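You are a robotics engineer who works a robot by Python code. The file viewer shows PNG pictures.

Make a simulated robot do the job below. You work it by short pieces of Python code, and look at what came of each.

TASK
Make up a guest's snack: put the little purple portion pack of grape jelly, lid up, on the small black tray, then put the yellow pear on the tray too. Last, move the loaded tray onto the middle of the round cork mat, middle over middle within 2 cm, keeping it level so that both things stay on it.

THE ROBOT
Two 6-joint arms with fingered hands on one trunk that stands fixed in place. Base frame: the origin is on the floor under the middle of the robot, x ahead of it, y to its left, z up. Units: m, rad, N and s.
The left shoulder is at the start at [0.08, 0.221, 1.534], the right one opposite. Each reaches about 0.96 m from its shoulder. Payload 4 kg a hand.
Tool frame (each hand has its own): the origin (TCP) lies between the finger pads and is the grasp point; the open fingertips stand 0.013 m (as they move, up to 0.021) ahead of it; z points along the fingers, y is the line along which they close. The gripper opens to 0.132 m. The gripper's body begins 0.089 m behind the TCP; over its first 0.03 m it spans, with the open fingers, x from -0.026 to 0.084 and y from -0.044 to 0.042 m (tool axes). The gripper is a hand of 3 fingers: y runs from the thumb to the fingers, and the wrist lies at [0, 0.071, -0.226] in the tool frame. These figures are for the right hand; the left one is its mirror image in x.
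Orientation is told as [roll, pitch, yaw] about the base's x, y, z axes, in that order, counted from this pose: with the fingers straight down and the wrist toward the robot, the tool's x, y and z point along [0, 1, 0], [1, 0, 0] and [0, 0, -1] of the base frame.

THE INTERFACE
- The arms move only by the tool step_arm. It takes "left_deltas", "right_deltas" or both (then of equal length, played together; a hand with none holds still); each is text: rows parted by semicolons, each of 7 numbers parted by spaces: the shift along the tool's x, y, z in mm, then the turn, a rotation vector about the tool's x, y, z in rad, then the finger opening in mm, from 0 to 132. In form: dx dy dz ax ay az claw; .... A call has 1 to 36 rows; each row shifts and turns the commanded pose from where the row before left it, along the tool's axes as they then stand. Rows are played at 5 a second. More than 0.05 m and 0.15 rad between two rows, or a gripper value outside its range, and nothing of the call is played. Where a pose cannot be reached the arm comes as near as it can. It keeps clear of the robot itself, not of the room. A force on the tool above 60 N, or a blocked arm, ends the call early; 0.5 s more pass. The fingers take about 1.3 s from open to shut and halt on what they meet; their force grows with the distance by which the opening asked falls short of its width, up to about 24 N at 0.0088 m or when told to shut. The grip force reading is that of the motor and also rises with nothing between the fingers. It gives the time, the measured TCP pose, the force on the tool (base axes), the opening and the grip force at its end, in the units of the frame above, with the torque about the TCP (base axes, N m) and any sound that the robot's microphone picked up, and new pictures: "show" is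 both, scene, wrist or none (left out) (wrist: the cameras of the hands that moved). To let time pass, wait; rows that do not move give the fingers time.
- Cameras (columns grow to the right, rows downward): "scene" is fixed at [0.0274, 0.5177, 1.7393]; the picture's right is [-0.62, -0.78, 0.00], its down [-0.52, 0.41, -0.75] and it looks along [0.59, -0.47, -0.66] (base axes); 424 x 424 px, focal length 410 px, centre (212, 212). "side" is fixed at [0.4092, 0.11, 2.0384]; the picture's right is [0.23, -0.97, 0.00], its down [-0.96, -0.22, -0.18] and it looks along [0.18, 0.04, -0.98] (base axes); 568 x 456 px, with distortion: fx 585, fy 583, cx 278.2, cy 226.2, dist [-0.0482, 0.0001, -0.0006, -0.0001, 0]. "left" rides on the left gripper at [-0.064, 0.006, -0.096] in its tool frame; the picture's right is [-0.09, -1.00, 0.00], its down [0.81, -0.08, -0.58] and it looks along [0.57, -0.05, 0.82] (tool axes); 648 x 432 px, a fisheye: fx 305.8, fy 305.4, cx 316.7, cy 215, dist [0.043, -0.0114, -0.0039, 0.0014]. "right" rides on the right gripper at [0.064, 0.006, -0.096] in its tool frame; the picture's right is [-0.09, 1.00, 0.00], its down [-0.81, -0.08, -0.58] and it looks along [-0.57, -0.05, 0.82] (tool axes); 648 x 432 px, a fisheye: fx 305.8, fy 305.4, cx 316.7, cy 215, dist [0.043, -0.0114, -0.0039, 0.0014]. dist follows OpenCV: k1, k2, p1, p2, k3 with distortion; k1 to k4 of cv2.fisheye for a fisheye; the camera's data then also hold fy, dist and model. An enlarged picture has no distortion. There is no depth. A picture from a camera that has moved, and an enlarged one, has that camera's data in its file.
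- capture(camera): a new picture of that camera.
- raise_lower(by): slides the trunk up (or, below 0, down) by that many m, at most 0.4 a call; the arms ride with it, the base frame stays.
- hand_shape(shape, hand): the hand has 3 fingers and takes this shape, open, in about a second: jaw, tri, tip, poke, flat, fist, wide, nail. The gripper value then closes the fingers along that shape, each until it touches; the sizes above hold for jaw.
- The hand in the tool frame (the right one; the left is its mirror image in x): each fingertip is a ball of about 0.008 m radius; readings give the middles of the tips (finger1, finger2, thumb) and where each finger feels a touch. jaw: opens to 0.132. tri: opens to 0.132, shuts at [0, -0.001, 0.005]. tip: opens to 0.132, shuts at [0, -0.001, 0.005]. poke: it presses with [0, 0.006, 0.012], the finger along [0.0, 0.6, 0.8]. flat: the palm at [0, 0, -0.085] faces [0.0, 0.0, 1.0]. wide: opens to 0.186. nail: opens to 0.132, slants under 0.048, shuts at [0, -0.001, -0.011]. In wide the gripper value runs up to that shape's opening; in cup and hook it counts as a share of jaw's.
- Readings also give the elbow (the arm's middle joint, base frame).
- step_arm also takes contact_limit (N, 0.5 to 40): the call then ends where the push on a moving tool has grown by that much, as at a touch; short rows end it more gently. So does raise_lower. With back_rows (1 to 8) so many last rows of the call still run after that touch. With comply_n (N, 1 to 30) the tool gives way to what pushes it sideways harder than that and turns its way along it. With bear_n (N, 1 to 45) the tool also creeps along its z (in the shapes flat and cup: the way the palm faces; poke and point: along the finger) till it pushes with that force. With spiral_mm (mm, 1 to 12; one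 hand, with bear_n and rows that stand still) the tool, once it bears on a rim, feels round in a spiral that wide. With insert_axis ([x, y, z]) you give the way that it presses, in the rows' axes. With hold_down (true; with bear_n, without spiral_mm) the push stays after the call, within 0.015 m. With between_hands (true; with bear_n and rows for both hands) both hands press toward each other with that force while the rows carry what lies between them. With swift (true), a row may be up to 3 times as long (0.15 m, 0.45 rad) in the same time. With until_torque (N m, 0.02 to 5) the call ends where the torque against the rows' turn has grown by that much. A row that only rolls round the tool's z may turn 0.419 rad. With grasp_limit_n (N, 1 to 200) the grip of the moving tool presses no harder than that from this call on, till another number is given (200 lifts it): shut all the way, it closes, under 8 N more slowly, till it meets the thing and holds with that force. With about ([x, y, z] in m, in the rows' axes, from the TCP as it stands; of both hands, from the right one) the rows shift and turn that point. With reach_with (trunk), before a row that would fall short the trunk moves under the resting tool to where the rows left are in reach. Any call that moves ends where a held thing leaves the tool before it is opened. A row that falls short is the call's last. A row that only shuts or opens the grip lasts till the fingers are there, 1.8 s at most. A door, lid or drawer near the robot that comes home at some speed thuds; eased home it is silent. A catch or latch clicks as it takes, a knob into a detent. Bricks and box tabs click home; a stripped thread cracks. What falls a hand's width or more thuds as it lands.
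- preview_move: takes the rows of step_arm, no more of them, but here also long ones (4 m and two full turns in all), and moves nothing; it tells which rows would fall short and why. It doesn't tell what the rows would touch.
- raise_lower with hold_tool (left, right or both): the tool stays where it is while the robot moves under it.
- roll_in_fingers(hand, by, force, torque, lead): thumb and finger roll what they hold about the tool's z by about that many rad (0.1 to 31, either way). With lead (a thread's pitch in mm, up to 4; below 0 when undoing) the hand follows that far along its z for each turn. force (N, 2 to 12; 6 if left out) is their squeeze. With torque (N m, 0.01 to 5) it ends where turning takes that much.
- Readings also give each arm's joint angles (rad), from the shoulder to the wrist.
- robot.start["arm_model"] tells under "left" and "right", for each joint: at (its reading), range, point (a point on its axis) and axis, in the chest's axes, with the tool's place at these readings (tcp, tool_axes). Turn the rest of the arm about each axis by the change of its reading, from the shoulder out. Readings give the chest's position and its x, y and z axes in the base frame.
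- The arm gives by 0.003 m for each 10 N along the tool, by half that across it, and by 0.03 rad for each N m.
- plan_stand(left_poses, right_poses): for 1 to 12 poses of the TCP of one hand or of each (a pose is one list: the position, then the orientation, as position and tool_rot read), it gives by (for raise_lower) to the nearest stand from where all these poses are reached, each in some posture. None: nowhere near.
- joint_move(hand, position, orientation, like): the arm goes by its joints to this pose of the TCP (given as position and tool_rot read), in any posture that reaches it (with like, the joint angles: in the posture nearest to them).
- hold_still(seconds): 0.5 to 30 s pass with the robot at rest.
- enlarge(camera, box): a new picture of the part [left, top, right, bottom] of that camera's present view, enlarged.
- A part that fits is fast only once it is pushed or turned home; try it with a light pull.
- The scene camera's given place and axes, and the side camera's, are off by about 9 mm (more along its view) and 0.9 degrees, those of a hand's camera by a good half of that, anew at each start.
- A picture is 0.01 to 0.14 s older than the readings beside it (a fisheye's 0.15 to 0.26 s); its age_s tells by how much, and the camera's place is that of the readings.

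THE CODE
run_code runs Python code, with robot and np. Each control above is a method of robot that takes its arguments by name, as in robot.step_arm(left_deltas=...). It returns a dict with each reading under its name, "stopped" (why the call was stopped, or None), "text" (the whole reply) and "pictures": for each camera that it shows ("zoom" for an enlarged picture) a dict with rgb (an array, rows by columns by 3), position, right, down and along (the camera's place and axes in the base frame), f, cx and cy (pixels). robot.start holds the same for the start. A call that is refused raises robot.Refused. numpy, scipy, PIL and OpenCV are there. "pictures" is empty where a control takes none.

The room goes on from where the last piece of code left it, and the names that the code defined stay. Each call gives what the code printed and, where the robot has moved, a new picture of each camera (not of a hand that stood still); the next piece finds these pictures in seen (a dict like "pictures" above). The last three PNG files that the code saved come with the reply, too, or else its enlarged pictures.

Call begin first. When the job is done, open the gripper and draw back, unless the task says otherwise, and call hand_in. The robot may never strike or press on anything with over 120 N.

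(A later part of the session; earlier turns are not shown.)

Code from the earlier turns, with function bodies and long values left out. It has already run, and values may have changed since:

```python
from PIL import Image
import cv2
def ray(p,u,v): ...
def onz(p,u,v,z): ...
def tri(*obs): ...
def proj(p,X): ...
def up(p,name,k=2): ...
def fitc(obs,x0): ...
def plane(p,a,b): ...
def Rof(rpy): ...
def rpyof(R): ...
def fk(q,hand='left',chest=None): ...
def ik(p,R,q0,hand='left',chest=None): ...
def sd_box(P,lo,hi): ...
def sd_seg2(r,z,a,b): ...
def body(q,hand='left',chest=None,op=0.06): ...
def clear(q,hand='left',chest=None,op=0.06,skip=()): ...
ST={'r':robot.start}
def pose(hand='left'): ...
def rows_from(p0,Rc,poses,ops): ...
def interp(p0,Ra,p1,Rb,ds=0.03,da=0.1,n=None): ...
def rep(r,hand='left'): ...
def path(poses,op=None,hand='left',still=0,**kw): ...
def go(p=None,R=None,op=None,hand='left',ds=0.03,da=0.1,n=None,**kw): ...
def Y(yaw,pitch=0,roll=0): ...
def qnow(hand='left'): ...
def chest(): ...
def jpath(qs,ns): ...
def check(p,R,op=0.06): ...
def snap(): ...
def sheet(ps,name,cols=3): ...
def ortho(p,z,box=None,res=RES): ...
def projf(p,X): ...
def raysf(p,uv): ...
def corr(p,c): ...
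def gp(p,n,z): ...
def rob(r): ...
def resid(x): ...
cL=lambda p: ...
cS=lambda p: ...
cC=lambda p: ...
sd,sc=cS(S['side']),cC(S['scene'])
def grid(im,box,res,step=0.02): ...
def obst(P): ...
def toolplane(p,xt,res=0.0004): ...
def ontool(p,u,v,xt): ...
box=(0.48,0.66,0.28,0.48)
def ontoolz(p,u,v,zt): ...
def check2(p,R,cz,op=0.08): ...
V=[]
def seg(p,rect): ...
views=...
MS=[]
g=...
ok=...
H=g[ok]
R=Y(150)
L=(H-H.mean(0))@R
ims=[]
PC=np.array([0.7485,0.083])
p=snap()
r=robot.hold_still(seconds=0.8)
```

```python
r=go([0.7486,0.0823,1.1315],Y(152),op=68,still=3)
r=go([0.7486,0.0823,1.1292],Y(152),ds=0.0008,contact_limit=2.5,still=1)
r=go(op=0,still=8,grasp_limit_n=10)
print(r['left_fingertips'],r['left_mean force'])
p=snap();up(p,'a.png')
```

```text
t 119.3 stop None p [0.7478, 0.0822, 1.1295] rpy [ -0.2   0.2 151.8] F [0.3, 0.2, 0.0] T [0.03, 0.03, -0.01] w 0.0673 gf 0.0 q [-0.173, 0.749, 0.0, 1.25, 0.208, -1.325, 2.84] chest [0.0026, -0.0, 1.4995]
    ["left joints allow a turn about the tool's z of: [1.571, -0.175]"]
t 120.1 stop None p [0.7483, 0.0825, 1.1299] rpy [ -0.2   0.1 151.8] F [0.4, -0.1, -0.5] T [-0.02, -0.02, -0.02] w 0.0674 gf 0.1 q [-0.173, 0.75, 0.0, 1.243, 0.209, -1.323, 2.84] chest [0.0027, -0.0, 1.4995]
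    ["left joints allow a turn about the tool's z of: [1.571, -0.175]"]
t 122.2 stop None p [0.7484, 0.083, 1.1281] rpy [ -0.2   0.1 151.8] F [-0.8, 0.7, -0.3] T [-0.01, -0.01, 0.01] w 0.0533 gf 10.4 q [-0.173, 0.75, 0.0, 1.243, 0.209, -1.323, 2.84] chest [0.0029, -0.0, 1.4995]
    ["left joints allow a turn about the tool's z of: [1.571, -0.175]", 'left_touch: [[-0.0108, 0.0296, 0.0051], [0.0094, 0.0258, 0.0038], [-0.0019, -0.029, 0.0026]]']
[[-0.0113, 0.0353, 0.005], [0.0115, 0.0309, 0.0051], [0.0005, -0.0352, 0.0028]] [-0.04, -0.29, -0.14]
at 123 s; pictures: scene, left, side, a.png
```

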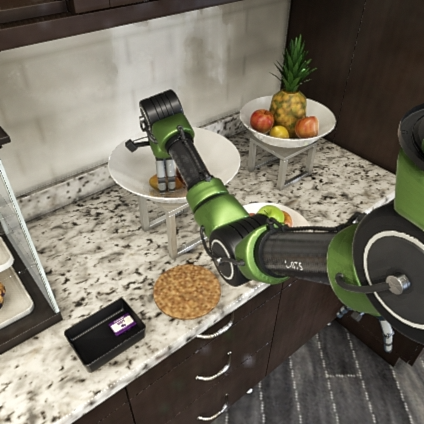

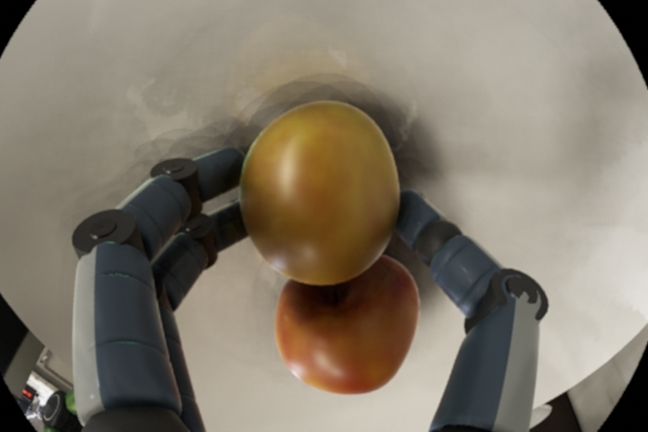

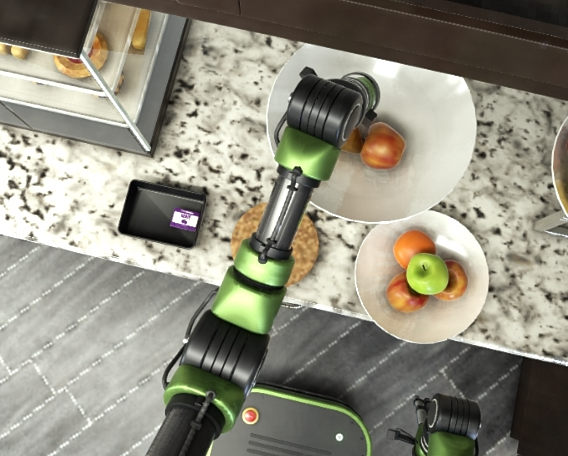

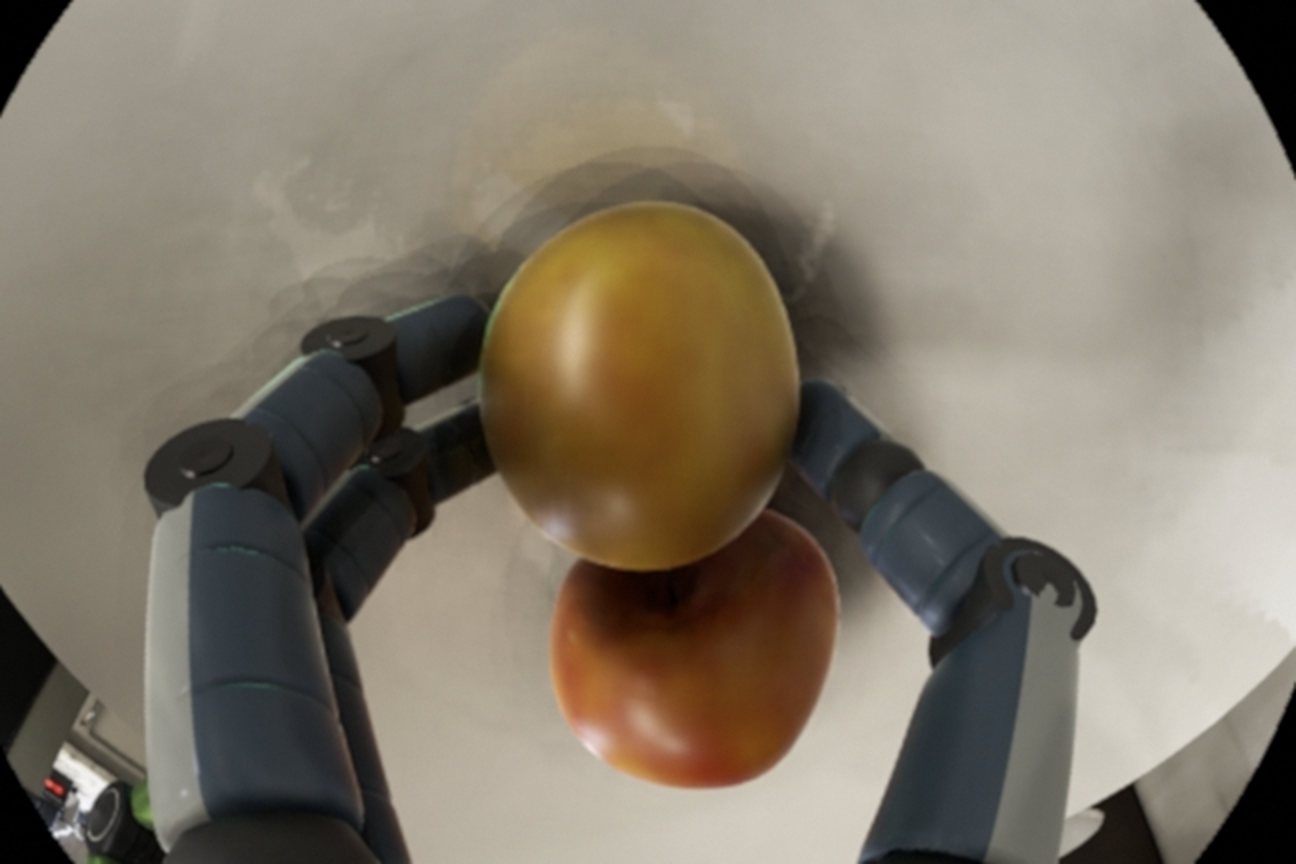

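```python
r=go([0.7484+0.006,0.083+0.012,1.144],Y(152),ds=0.0015,still=2)
print(r['left_mean force'])
r=go([0.750,0.098,1.18],Y(152),ds=0.005,still=4)
print(r['left_mean force'])
p=snap();up(p,'a.png')
```

```text
t 126.0 stop None p [0.7562, 0.0955, 1.1452] rpy [  0.3  -0.2 152.2] F [-0.3, -0.5, -1.8] T [0.02, 0.03, 0.01] w 0.0533 gf 10.0 q [-0.148, 0.787, 0.0, 1.222, 0.223, -1.347, 2.834] chest [0.0031, -0.0, 1.4995]
    ["left joints allow a turn about the tool's z of: [1.396, -0.175]", 'left_touch: [[-0.0098, 0.0291, 0.0047], [0.0092, 0.0261, 0.0038], [-0.0013, -0.0291, 0.0026]]']
[-0.09, 0.76, -1.66]
t 128.5 stop None p [0.7499, 0.0975, 1.1767] rpy [ -0.1  -0.1 151.7] F [0.7, -0.3, -1.9] T [0.02, -0.01, -0.01] w 0.0533 gf 10.6 q [-0.148, 0.805, 0.0, 1.292, 0.22, -1.431, 2.84] chest [0.003, -0.0, 1.4995]
    ["left joints allow a turn about the tool's z of: [1.745, -0.175]", 'left_touch: [[-0.0103, 0.0292, 0.0053], [0.0089, 0.0256, 0.0044], [-0.0011, -0.0285, 0.0032]]']
[0.08, 0.05, -1.47]
at 129 s; pictures: scene, left, side, a.png
```

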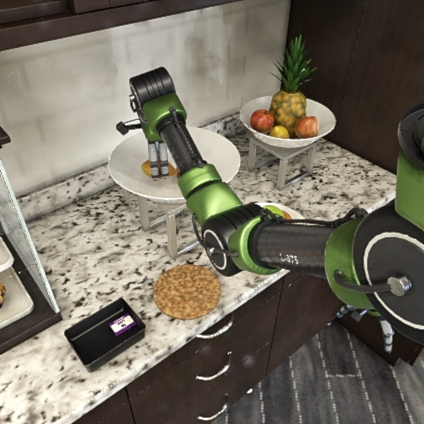

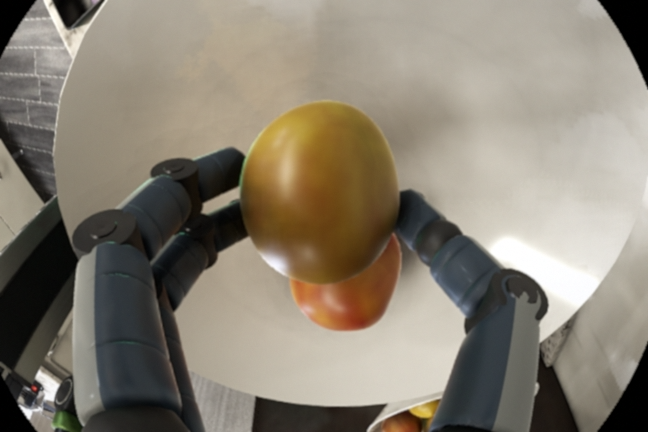

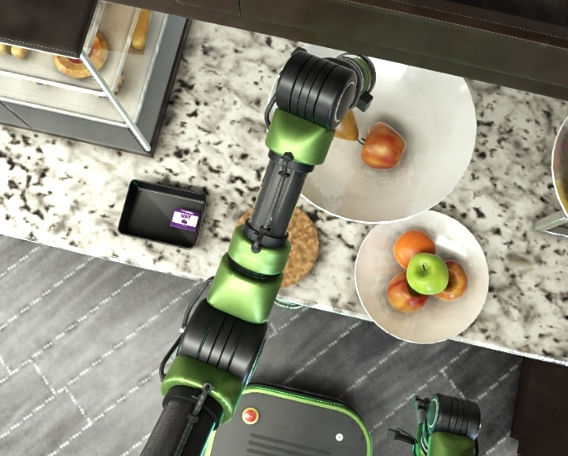

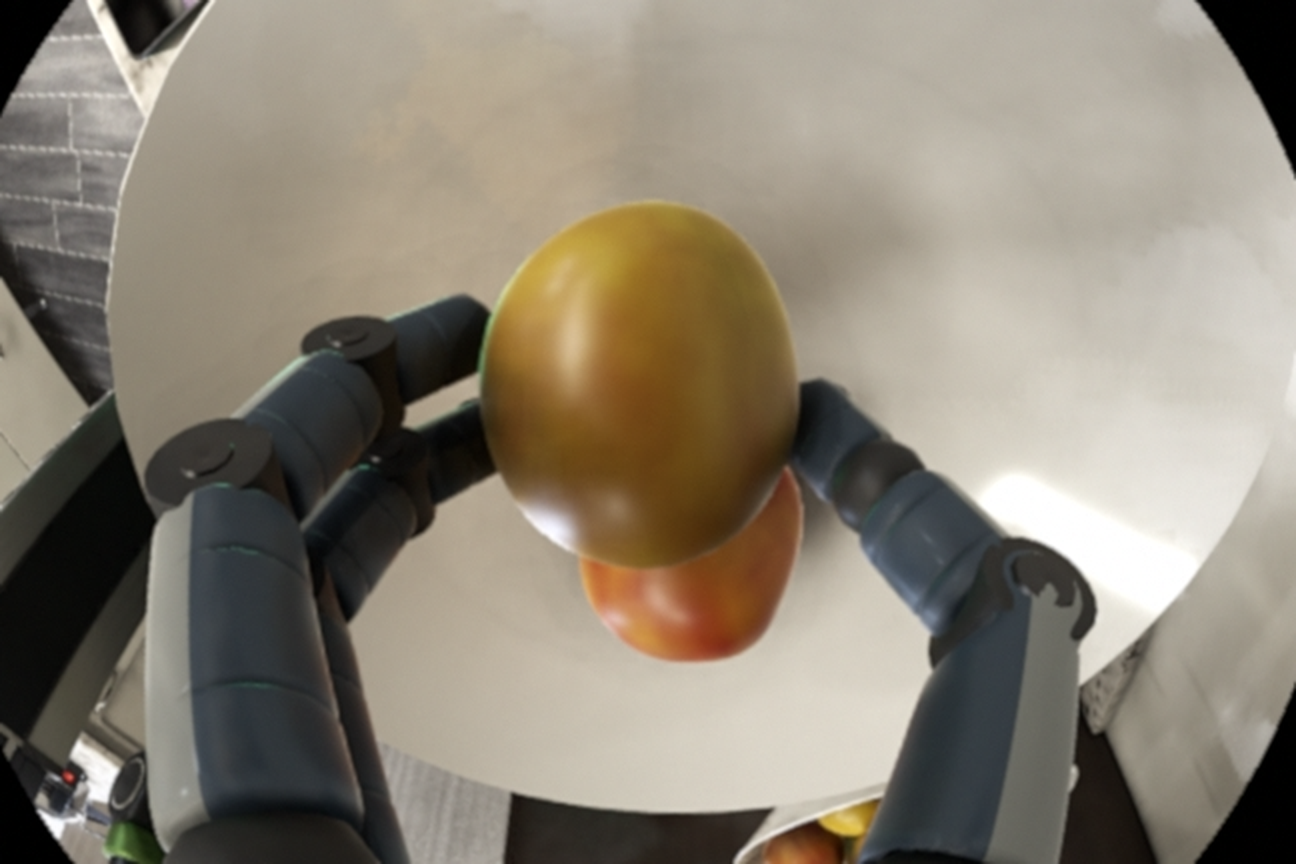

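```python
way=[([0.72,0.11,1.212],152),([0.665,0.145,1.226],152),([0.585,0.27,1.226],150),([0.575,0.34,1.10],135),([0.575,0.385,1.02],110)]
for P,yaw in way: check(P,Y(yaw),0.058)
r=go(way[0][0],Y(152),ds=0.008)
r=go(way[1][0],Y(152),ds=0.01)
r=go(way[2][0],Y(150),ds=0.014)
r=go(way[3][0],Y(135),ds=0.014,da=0.05)
r=go(way[4][0],Y(112),ds=0.012,da=0.05,still=2)
p=snap();up(p,'a.png')
zb=robot.enlarge(camera='scene',box=[40,250,170,380])['pictures']['zoom'];up(zb,'b.png')
```

```text
ik [-0.13  0.77  0.    1.46  0.23 -1.57  2.86] 0.0 {'cab': (0.03, 'wrist'), 'bowl': (0.045, 'tip')}
ik [-0.08  0.66  0.    1.72  0.26 -1.72  2.86] 0.0 {'cab': (0.032, 'wrist'), 'bowl': (0.039, 'tip')}
ik [ 0.19  0.53  0.    1.99  0.46 -1.92  2.73] 0.0 {'case': (0.077, 'cam')}
ik [ 0.36  0.37  0.    1.8   0.64 -1.79  2.26] 0.0 {'case': (0.053, 'cam')}
ik [ 0.46  0.42  0.    1.47  0.74 -1.89  1.7 ] 0.0 {'case': (0.029, 'cam')}
t 131.0 stop None p [0.7197, 0.1093, 1.2144] rpy [  0.4  -0.1 152.2] F [-0.2, 0.0, -1.1] T [0.01, -0.02, -0.01] w 0.0528 gf 9.8 q [-0.133, 0.773, 0.0, 1.475, 0.227, -1.581, 2.873] chest [0.003, 0.0002, 1.4995]
    ["left joints allow a turn about the tool's z of: [1.222, -0.175]", 'left_touch: [[-0.0096, 0.0301, 0.0042], [0.009, 0.0252, 0.0046], [-0.0023, -0.0299, 0.0035]]']
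t 132.8 stop None p [0.6637, 0.1445, 1.2257] rpy [ -0.1   0.1 152.3] F [0.1, -0.1, -1.3] T [-0.01, -0.04, -0.04] w 0.0527 gf 10.3 q [-0.084, 0.66, 0.0, 1.737, 0.257, -1.73, 2.868] chest [0.0028, 0.0003, 1.4999]
    ["left joints allow a turn about the tool's z of: [0.873, -0.175]", 'left_touch: [[-0.0108, 0.0303, 0.0041], [0.0084, 0.025, 0.0039], [-0.0022, -0.0302, 0.0026]]']
t 135.9 stop None p [0.588, 0.2716, 1.2239] rpy [ -0.1   0.2 149.7] F [-0.1, -0.3, -1.8] T [-0.02, -0.01, -0.01] w 0.0525 gf 10.0 q [0.194, 0.525, 0.0, 1.998, 0.469, -1.918, 2.721] chest [0.0027, 0.0006, 1.4999]
    ["left joints allow a turn about the tool's z of: [0.349, -0.349]", 'left_touch: [[-0.0104, 0.0294, 0.0043], [0.0088, 0.0249, 0.004], [-0.002, -0.0301, 0.0026]]']
t 138.6 stop None p [0.5735, 0.3394, 1.102] rpy [ -0.1  -0.1 134.9] F [0.3, 0.2, -1.0] T [0.01, 0.0, 0.0] w 0.0525 gf 9.5 q [0.363, 0.368, 0.0, 1.817, 0.644, -1.798, 2.265] chest [0.0032, 0.0013, 1.4992]
    ["left joints allow a turn about the tool's z of: [0.349, -0.873]", 'left_touch: [[-0.0099, 0.0291, 0.0037], [0.0092, 0.0247, 0.0042], [-0.0024, -0.0302, 0.0034]]']
t 141.0 stop None p [0.576, 0.3868, 1.0211] rpy [ -0.1   0.2 112.1] F [0.6, 0.6, -1.5] T [0.02, 0.01, -0.01] w 0.0525 gf 9.8 q [0.459, 0.41, 0.0, 1.497, 0.737, -1.871, 1.738] chest [0.0034, 0.0014, 1.4992]
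    ["left joints allow a turn about the tool's z of: [0.175, -1.396]", 'left_touch: [[-0.0097, 0.0285, 0.0043], [0.0089, 0.0248, 0.0034], [-0.0018, -0.0302, 0.0033]]']
at 141 s; pictures: scene, left, side, a.png, b.png
```

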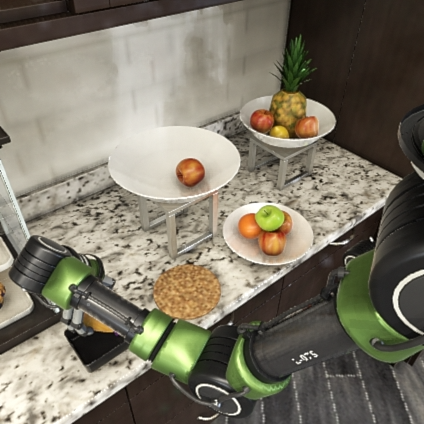

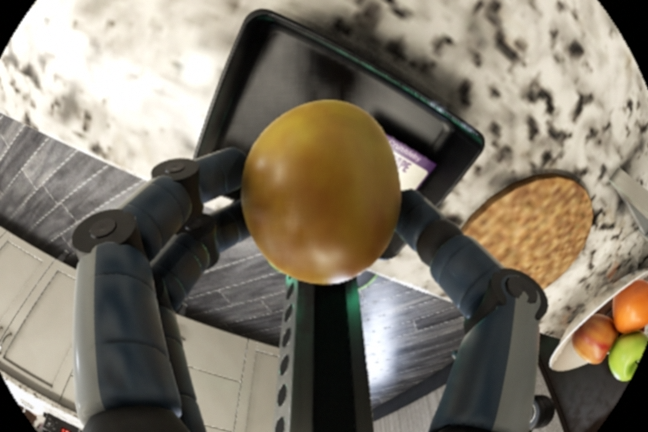

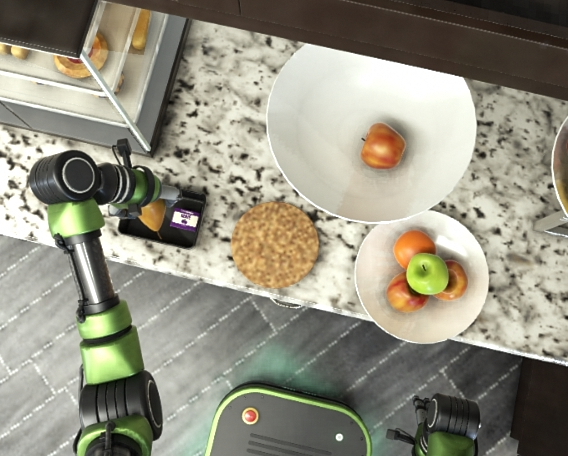

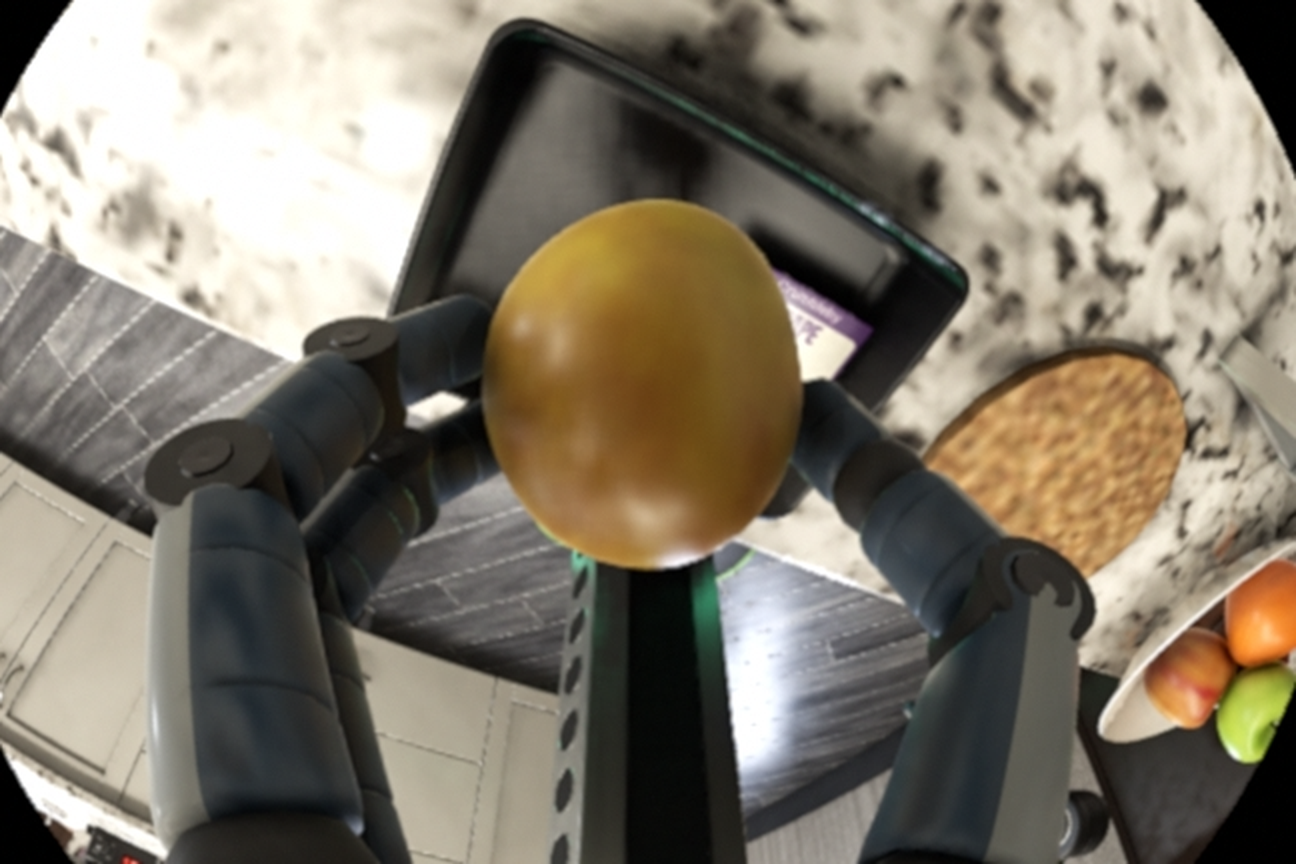

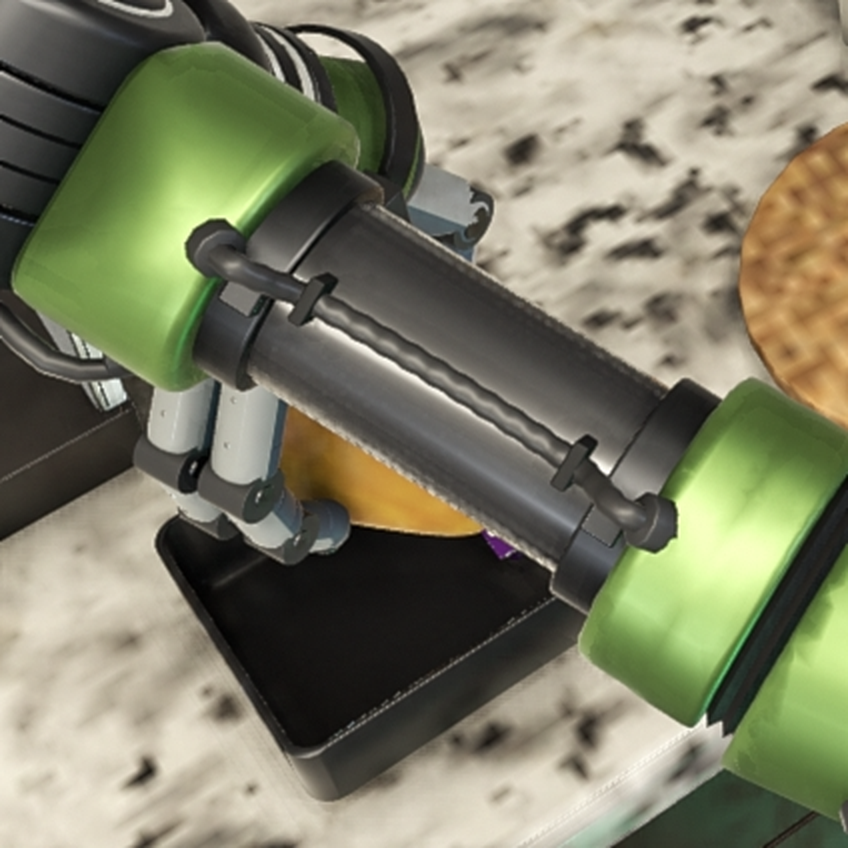

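```python
check([0.579,0.391,0.995],Y(100),0.058);check([0.579,0.391,0.955],Y(100),0.058)
r=go([0.579,0.391,0.997],Y(100),ds=0.006,da=0.04,contact_limit=4,still=2)
p=snap()
im=grid(ortho(cL(p),0.958,box,0.0003)[0],box,0.0003,0.01)
Ht=(H[H[:,2]>1.098]-[0.7484,0.083,1.129])@Y(151.8)
W=Ht@p['tR'].T+p['tp'];print(W.min(0),W.max(0))
h=cv2.convexHull(np.c_[(box[3]-W[:,1])/0.0003,(box[1]-W[:,0])/0.0003].astype(np.int32));cv2.polylines(im,[h],True,(255,0,255),1)
Image.fromarray(im).save('a.png')
za=robot.enlarge(camera='side',box=[100,150,230,260])['pictures']['zoom'];up(za,'b.png')
```

```text
ik [ 0.46  0.46  0.    1.34  0.72 -1.93  1.51] 0.0 {'counter': (0.062, 'tip'), 'case': (0.023, 'cam')}
ik [ 0.46  0.45  0.    1.24  0.69 -1.84  1.43] 0.0 {'counter': (0.022, 'tip'), 'case': (0.023, 'cam')}
t 143.2 stop None p [0.5799, 0.39, 0.9947] rpy [  0.2  -0.1 100. ] F [-0.8, -0.4, -1.4] T [0.0, 0.01, -0.01] w 0.0526 gf 9.8 q [0.456, 0.456, 0.0, 1.353, 0.721, -1.932, 1.513] chest [0.0033, 0.0014, 1.4992]
    ["left joints allow a turn about the tool's z of: [0.0, -1.571]", 'left_touch: [[-0.0104, 0.0297, 0.004], [0.0083, 0.0254, 0.0043], [-0.0018, -0.0306, 0.0036]]']
[0.5309 0.3526 0.9646] [0.6195 0.4237 1.0387]
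at 144 s; pictures: scene, left, side, a.png, b.png
```

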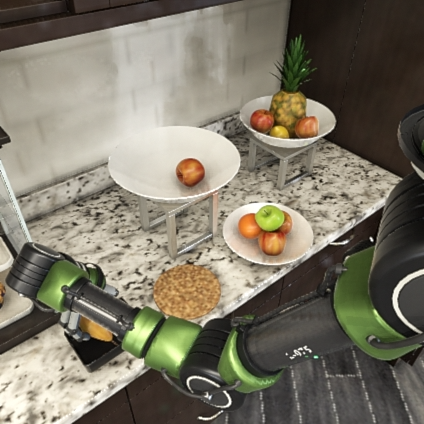

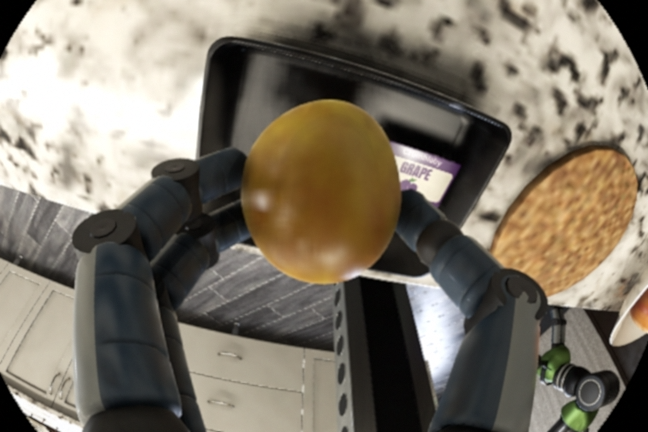

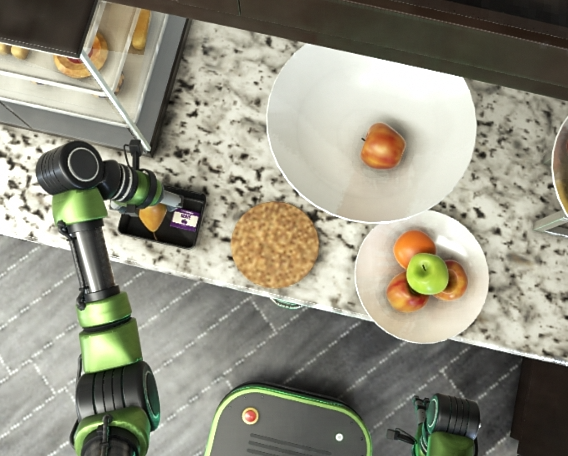

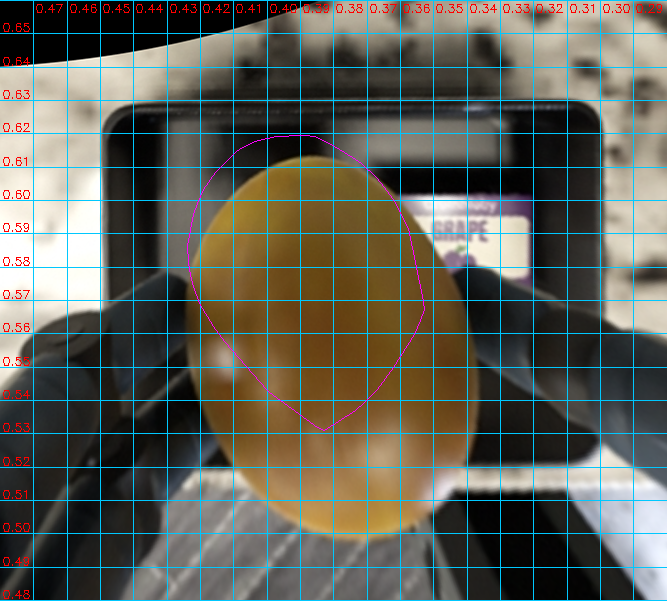

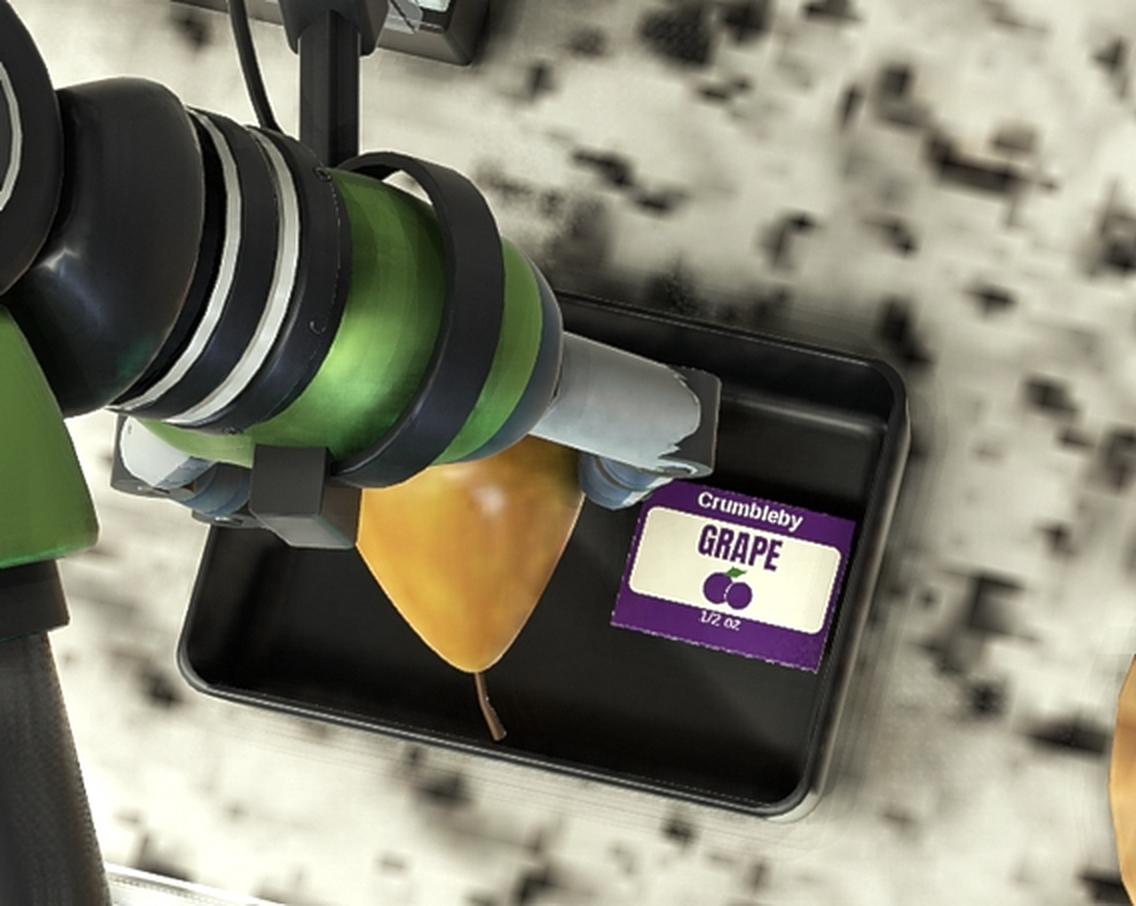

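```python
for z in (0.965,0.975): print(z,[np.round(p['tR'].T@(onz(cS(za),u/2,v/2,z)-p['tp']),4) for u,v in [(499,740),(477,672)]])
r=go([0.584,0.394,0.997],Y(116),ds=0.004,da=0.04,contact_limit=4,still=2)
p=snap()
za=robot.enlarge(camera='side',box=[100,150,230,260])['pictures']['zoom'];up(za,'b.png')
zb=robot.enlarge(camera='scene',box=[60,290,150,380])['pictures']['zoom'];up(zb,'a.png')
```

```text
0.965 [array([ 0.0593, -0.0115,  0.0299]), array([ 0.044 , -0.0051,  0.0298])]
0.975 [array([ 0.0608, -0.0136,  0.0199]), array([ 0.0456, -0.0073,  0.0198])]
t 145.7 stop None p [0.5823, 0.3943, 0.9968] rpy [  0.1   0.5 116. ] F [0.0, 0.5, -2.2] T [-0.03, -0.01, 0.03] w 0.0526 gf 9.8 q [0.469, 0.412, 0.0, 1.422, 0.726, -1.778, 1.731] chest [0.0032, 0.0014, 1.4992]
    ["left joints allow a turn about the tool's z of: [0.349, -1.222]", 'left_touch: [[-0.01, 0.0289, 0.0041], [0.0094, 0.0251, 0.004], [-0.0028, -0.0302, 0.0025]]']
at 146 s; pictures: scene, left, side, b.png, a.png
```

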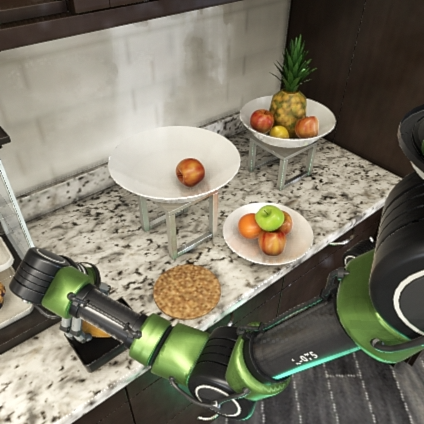

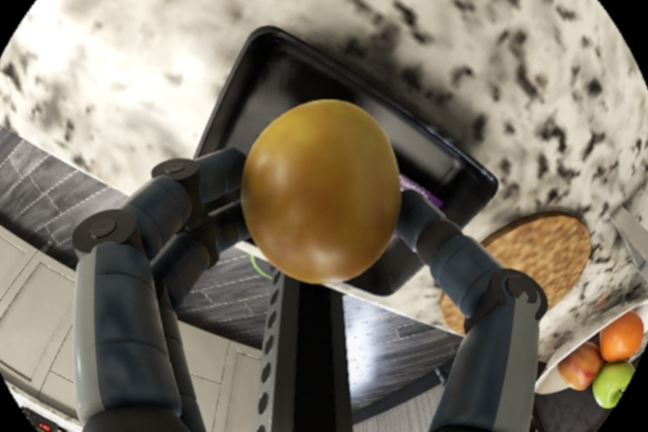

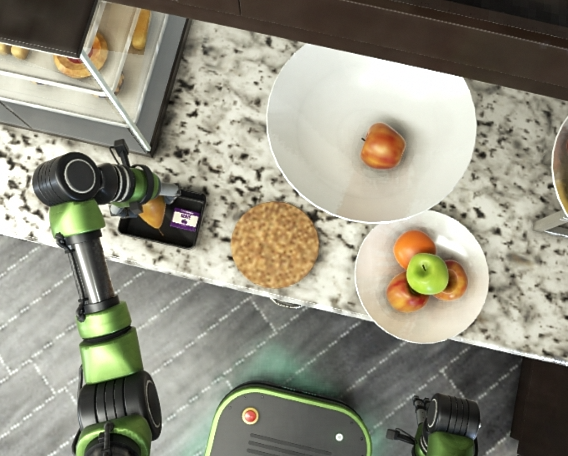

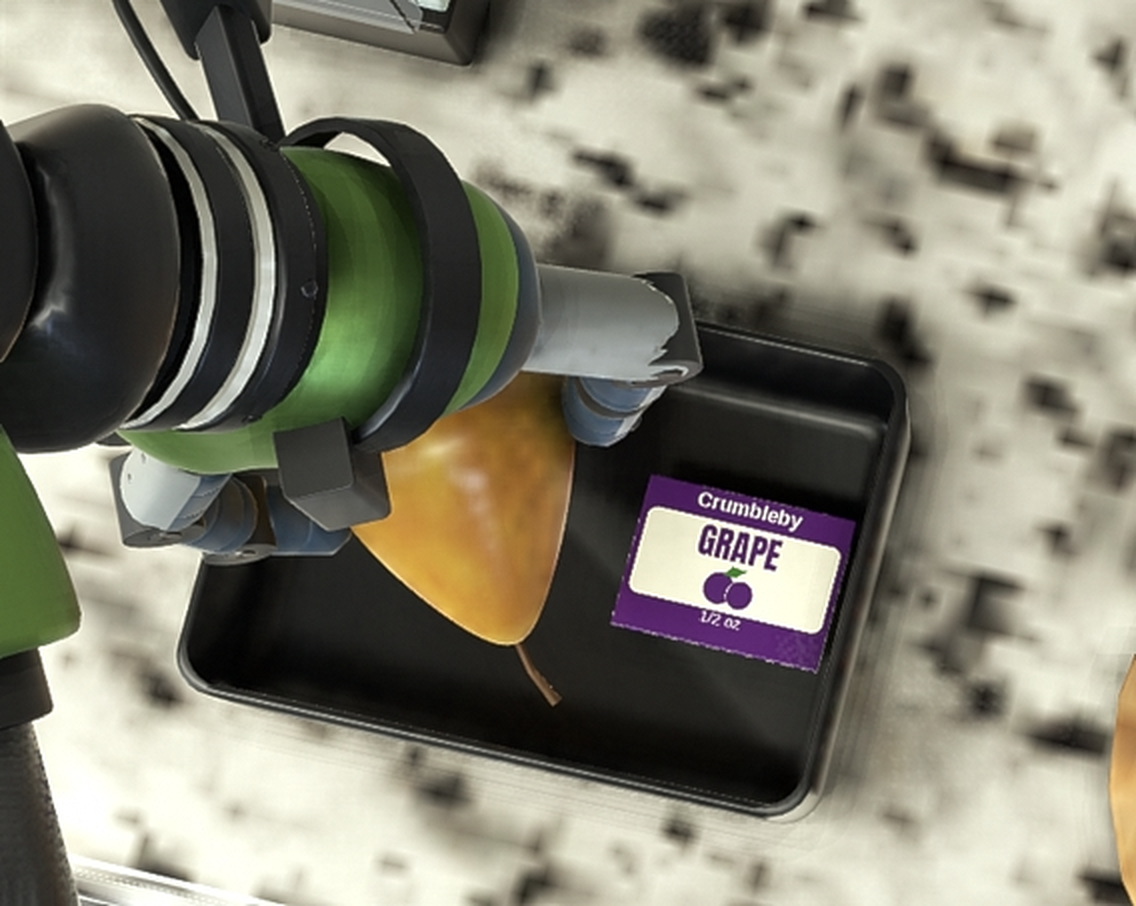

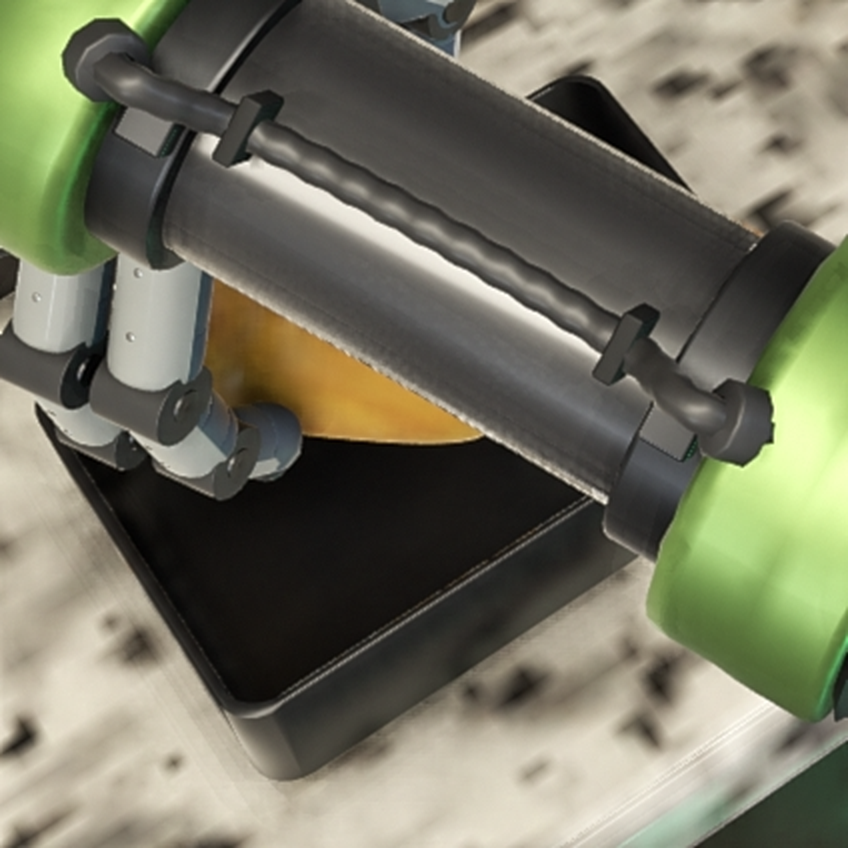

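```python
r=go([0.582,0.3945,0.972],Y(116),ds=0.003,contact_limit=3,still=1)
if not r['stopped']:
    r=go([0.582,0.3945,0.944],Y(116),ds=0.001,contact_limit=2.5)
r=robot.hold_still(seconds=1.0);ST['r']=r;rep(r);print(r['left_mean force'])
za=robot.enlarge(camera='side',box=[100,150,230,260])['pictures']['zoom'];up(za,'b.png')
```

```text
t 148.7 stop None p [0.5815, 0.3947, 0.9729] rpy [ -0.3  -0.6 115.9] F [0.3, 0.2, -2.8] T [0.04, 0.01, 0.01] w 0.0526 gf 10.0 q [0.463, 0.401, 0.0, 1.372, 0.698, -1.73, 1.689] chest [0.0033, 0.0012, 1.4992]
    ["left joints allow a turn about the tool's z of: [0.524, -1.222]", 'left_touch: [[-0.0101, 0.0292, 0.0041], [0.0093, 0.0247, 0.0043], [-0.0015, -0.0303, 0.0025]]']
t 153.5 stop stopped in row 21 (left hand): the force on the tool changed by as much as was asked; the commanded pose now lies on the row's line, as far along as the tool got p [0.5838, 0.3948, 0.9567] rpy [ -0.2  -0.2 115.8] F [-0.3, -0.4, -0.1] T [0.04, -0.01, -0.01] w 0.0526 gf 9.7 q [0.466, 0.401, 0.0, 1.319, 0.702, -1.691, 1.655] chest [0.0032, 0.001, 1.4992]
    ["left joints allow a turn about the tool's z of: [0.524, -1.222]", "stopped in row 21 (left hand): the force on the tool changed by as much as was asked; the commanded pose now lies on the row's line, as far along as the tool got", 'left_touch: [[-0.0104, 0.03, 0.0042], [0.0089, 0.025, 0.0045], [-0.0027, -0.0301, 0.003]]']
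t 154.5 stop None p [0.5836, 0.3949, 0.9568] rpy [ -0.2  -0.2 115.8] F [-0.1, -0.6, 0.3] T [0.04, 0.02, -0.01] w 0.0526 gf 10.0 q [0.466, 0.401, 0.0, 1.319, 0.702, -1.691, 1.655] chest [0.0031, 0.001, 1.4992]
    ['left_touch: [[-0.0103, 0.0308, 0.0039], [0.0084, 0.0246, 0.005], [-0.0026, -0.0297, 0.0028]]']
[0.39, -1.01, -0.23]
at 155 s; pictures: scene, left, side, b.png
```

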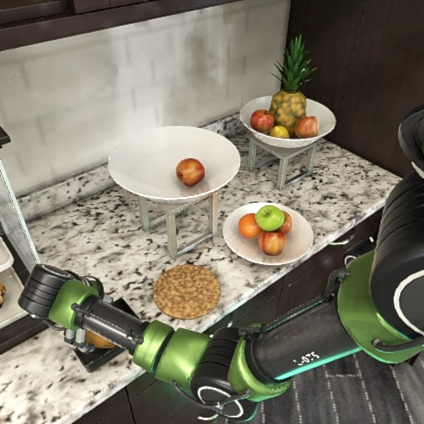

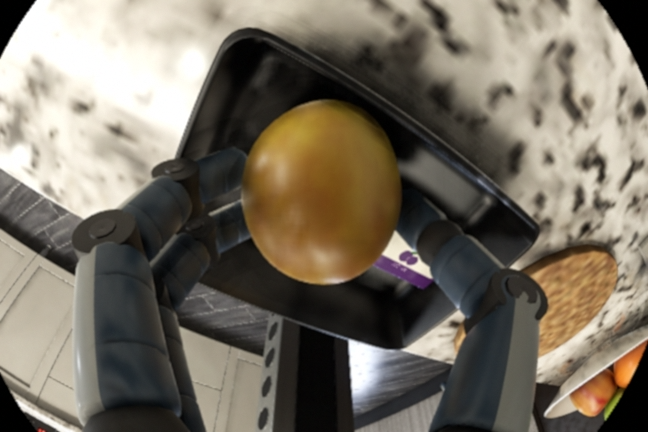

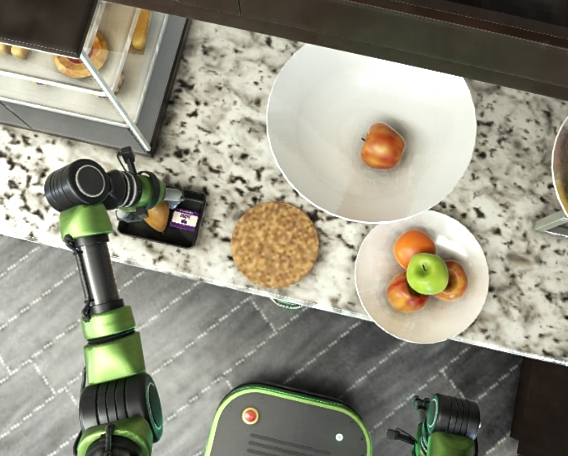

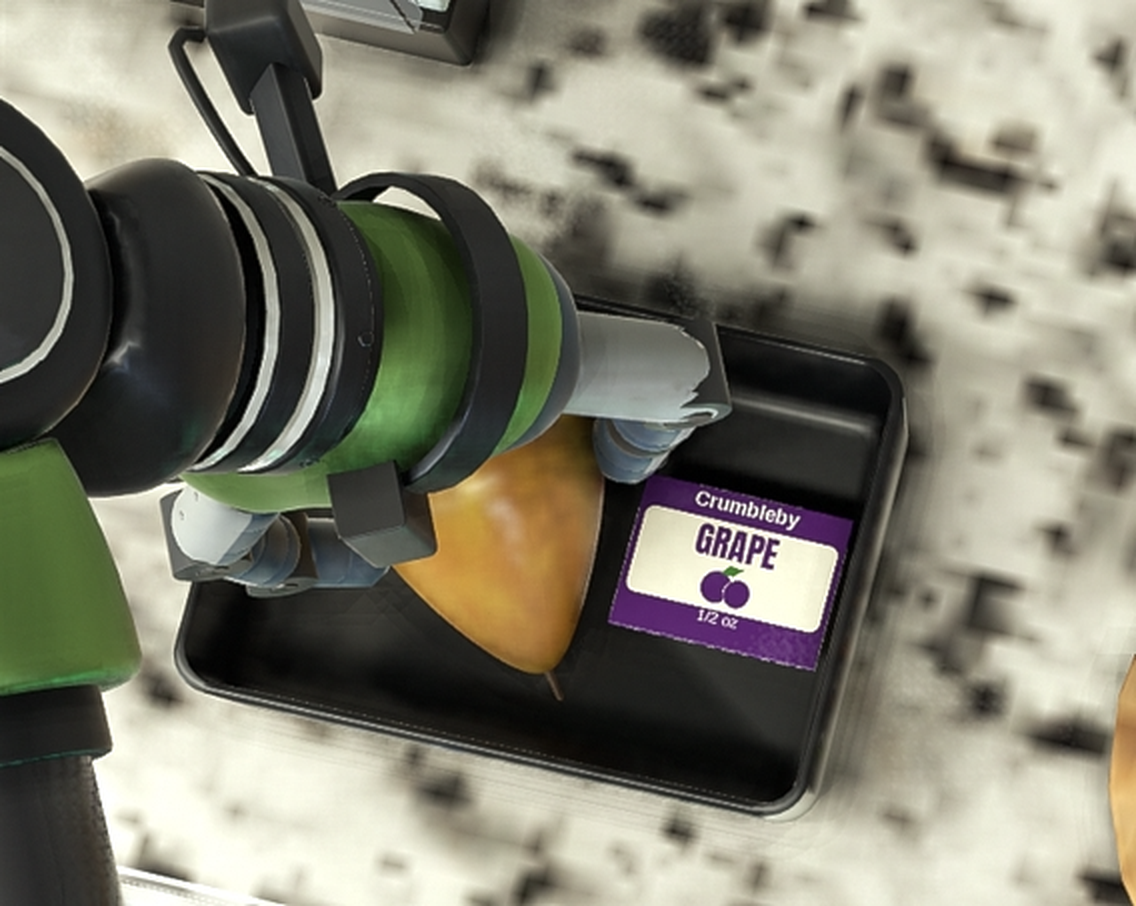

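```python
r=go([0.583,0.392,0.9572],Y(116),ds=0.001,still=4);print(r['left_mean force'])
r=go([0.583,0.392,0.948],Y(116),ds=0.0007,contact_limit=2.5)
r=robot.hold_still(seconds=1.0);ST['r']=r;rep(r);print(r['left_mean force'])
za=robot.enlarge(camera='side',box=[100,150,230,260])['pictures']['zoom'];up(za,'b.png')
```

```text
t 156.0 stop None p [0.5815, 0.3917, 0.954] rpy [  0.3   0.1 115.9] F [-0.4, 1.6, -0.5] T [-0.02, 0.02, -0.02] w 0.0526 gf 10.4 q [0.463, 0.401, 0.0, 1.319, 0.705, -1.695, 1.662] chest [0.003, 0.0013, 1.4992]
    ["left joints allow a turn about the tool's z of: [0.524, -1.222]", 'left_touch: [[-0.0094, 0.0284, 0.0037], [0.0086, 0.0253, 0.0046], [-0.0016, -0.0296, 0.0031]]']
[0.23, 0.74, -0.24]
t 157.2 stop stopped in row 3 (left hand): the force on the tool changed by as much as was asked; the commanded pose now lies on the row's line, as far along as the tool got p [0.58, 0.3923, 0.954] rpy [  0.3   0.1 115.9] F [0.5, 1.2, 2.0] T [-0.01, -0.02, 0.0] w 0.0526 gf 9.7 q [0.463, 0.396, 0.0, 1.325, 0.707, -1.696, 1.662] chest [0.0032, 0.0012, 1.4992]
    ["left joints allow a turn about the tool's z of: [0.524, -1.222]", "stopped in row 3 (left hand): the force on the tool changed by as much as was asked; the commanded pose now lies on the row's line, as far along as the tool got", 'left_touch: [[-0.0104, 0.0293, 0.0046], [0.0095, 0.0253, 0.0045], [-0.0018, -0.0301, 0.0034]]']
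t 158.2 stop None p [0.5804, 0.3906, 0.9564] rpy [  0.3   0.1 115.9] F [0.4, 0.7, -0.2] T [-0.04, -0.01, -0.02] w 0.0526 gf 9.8 q [0.463, 0.396, 0.0, 1.326, 0.707, -1.696, 1.663] chest [0.0031, 0.0012, 1.4992]
    ['left_touch: [[-0.0105, 0.0289, 0.0036], [0.0087, 0.0252, 0.0033], [-0.0017, -0.0298, 0.0034]]']
[0.19, 0.48, 0.57]
at 158 s; pictures: scene, left, side, b.png
```

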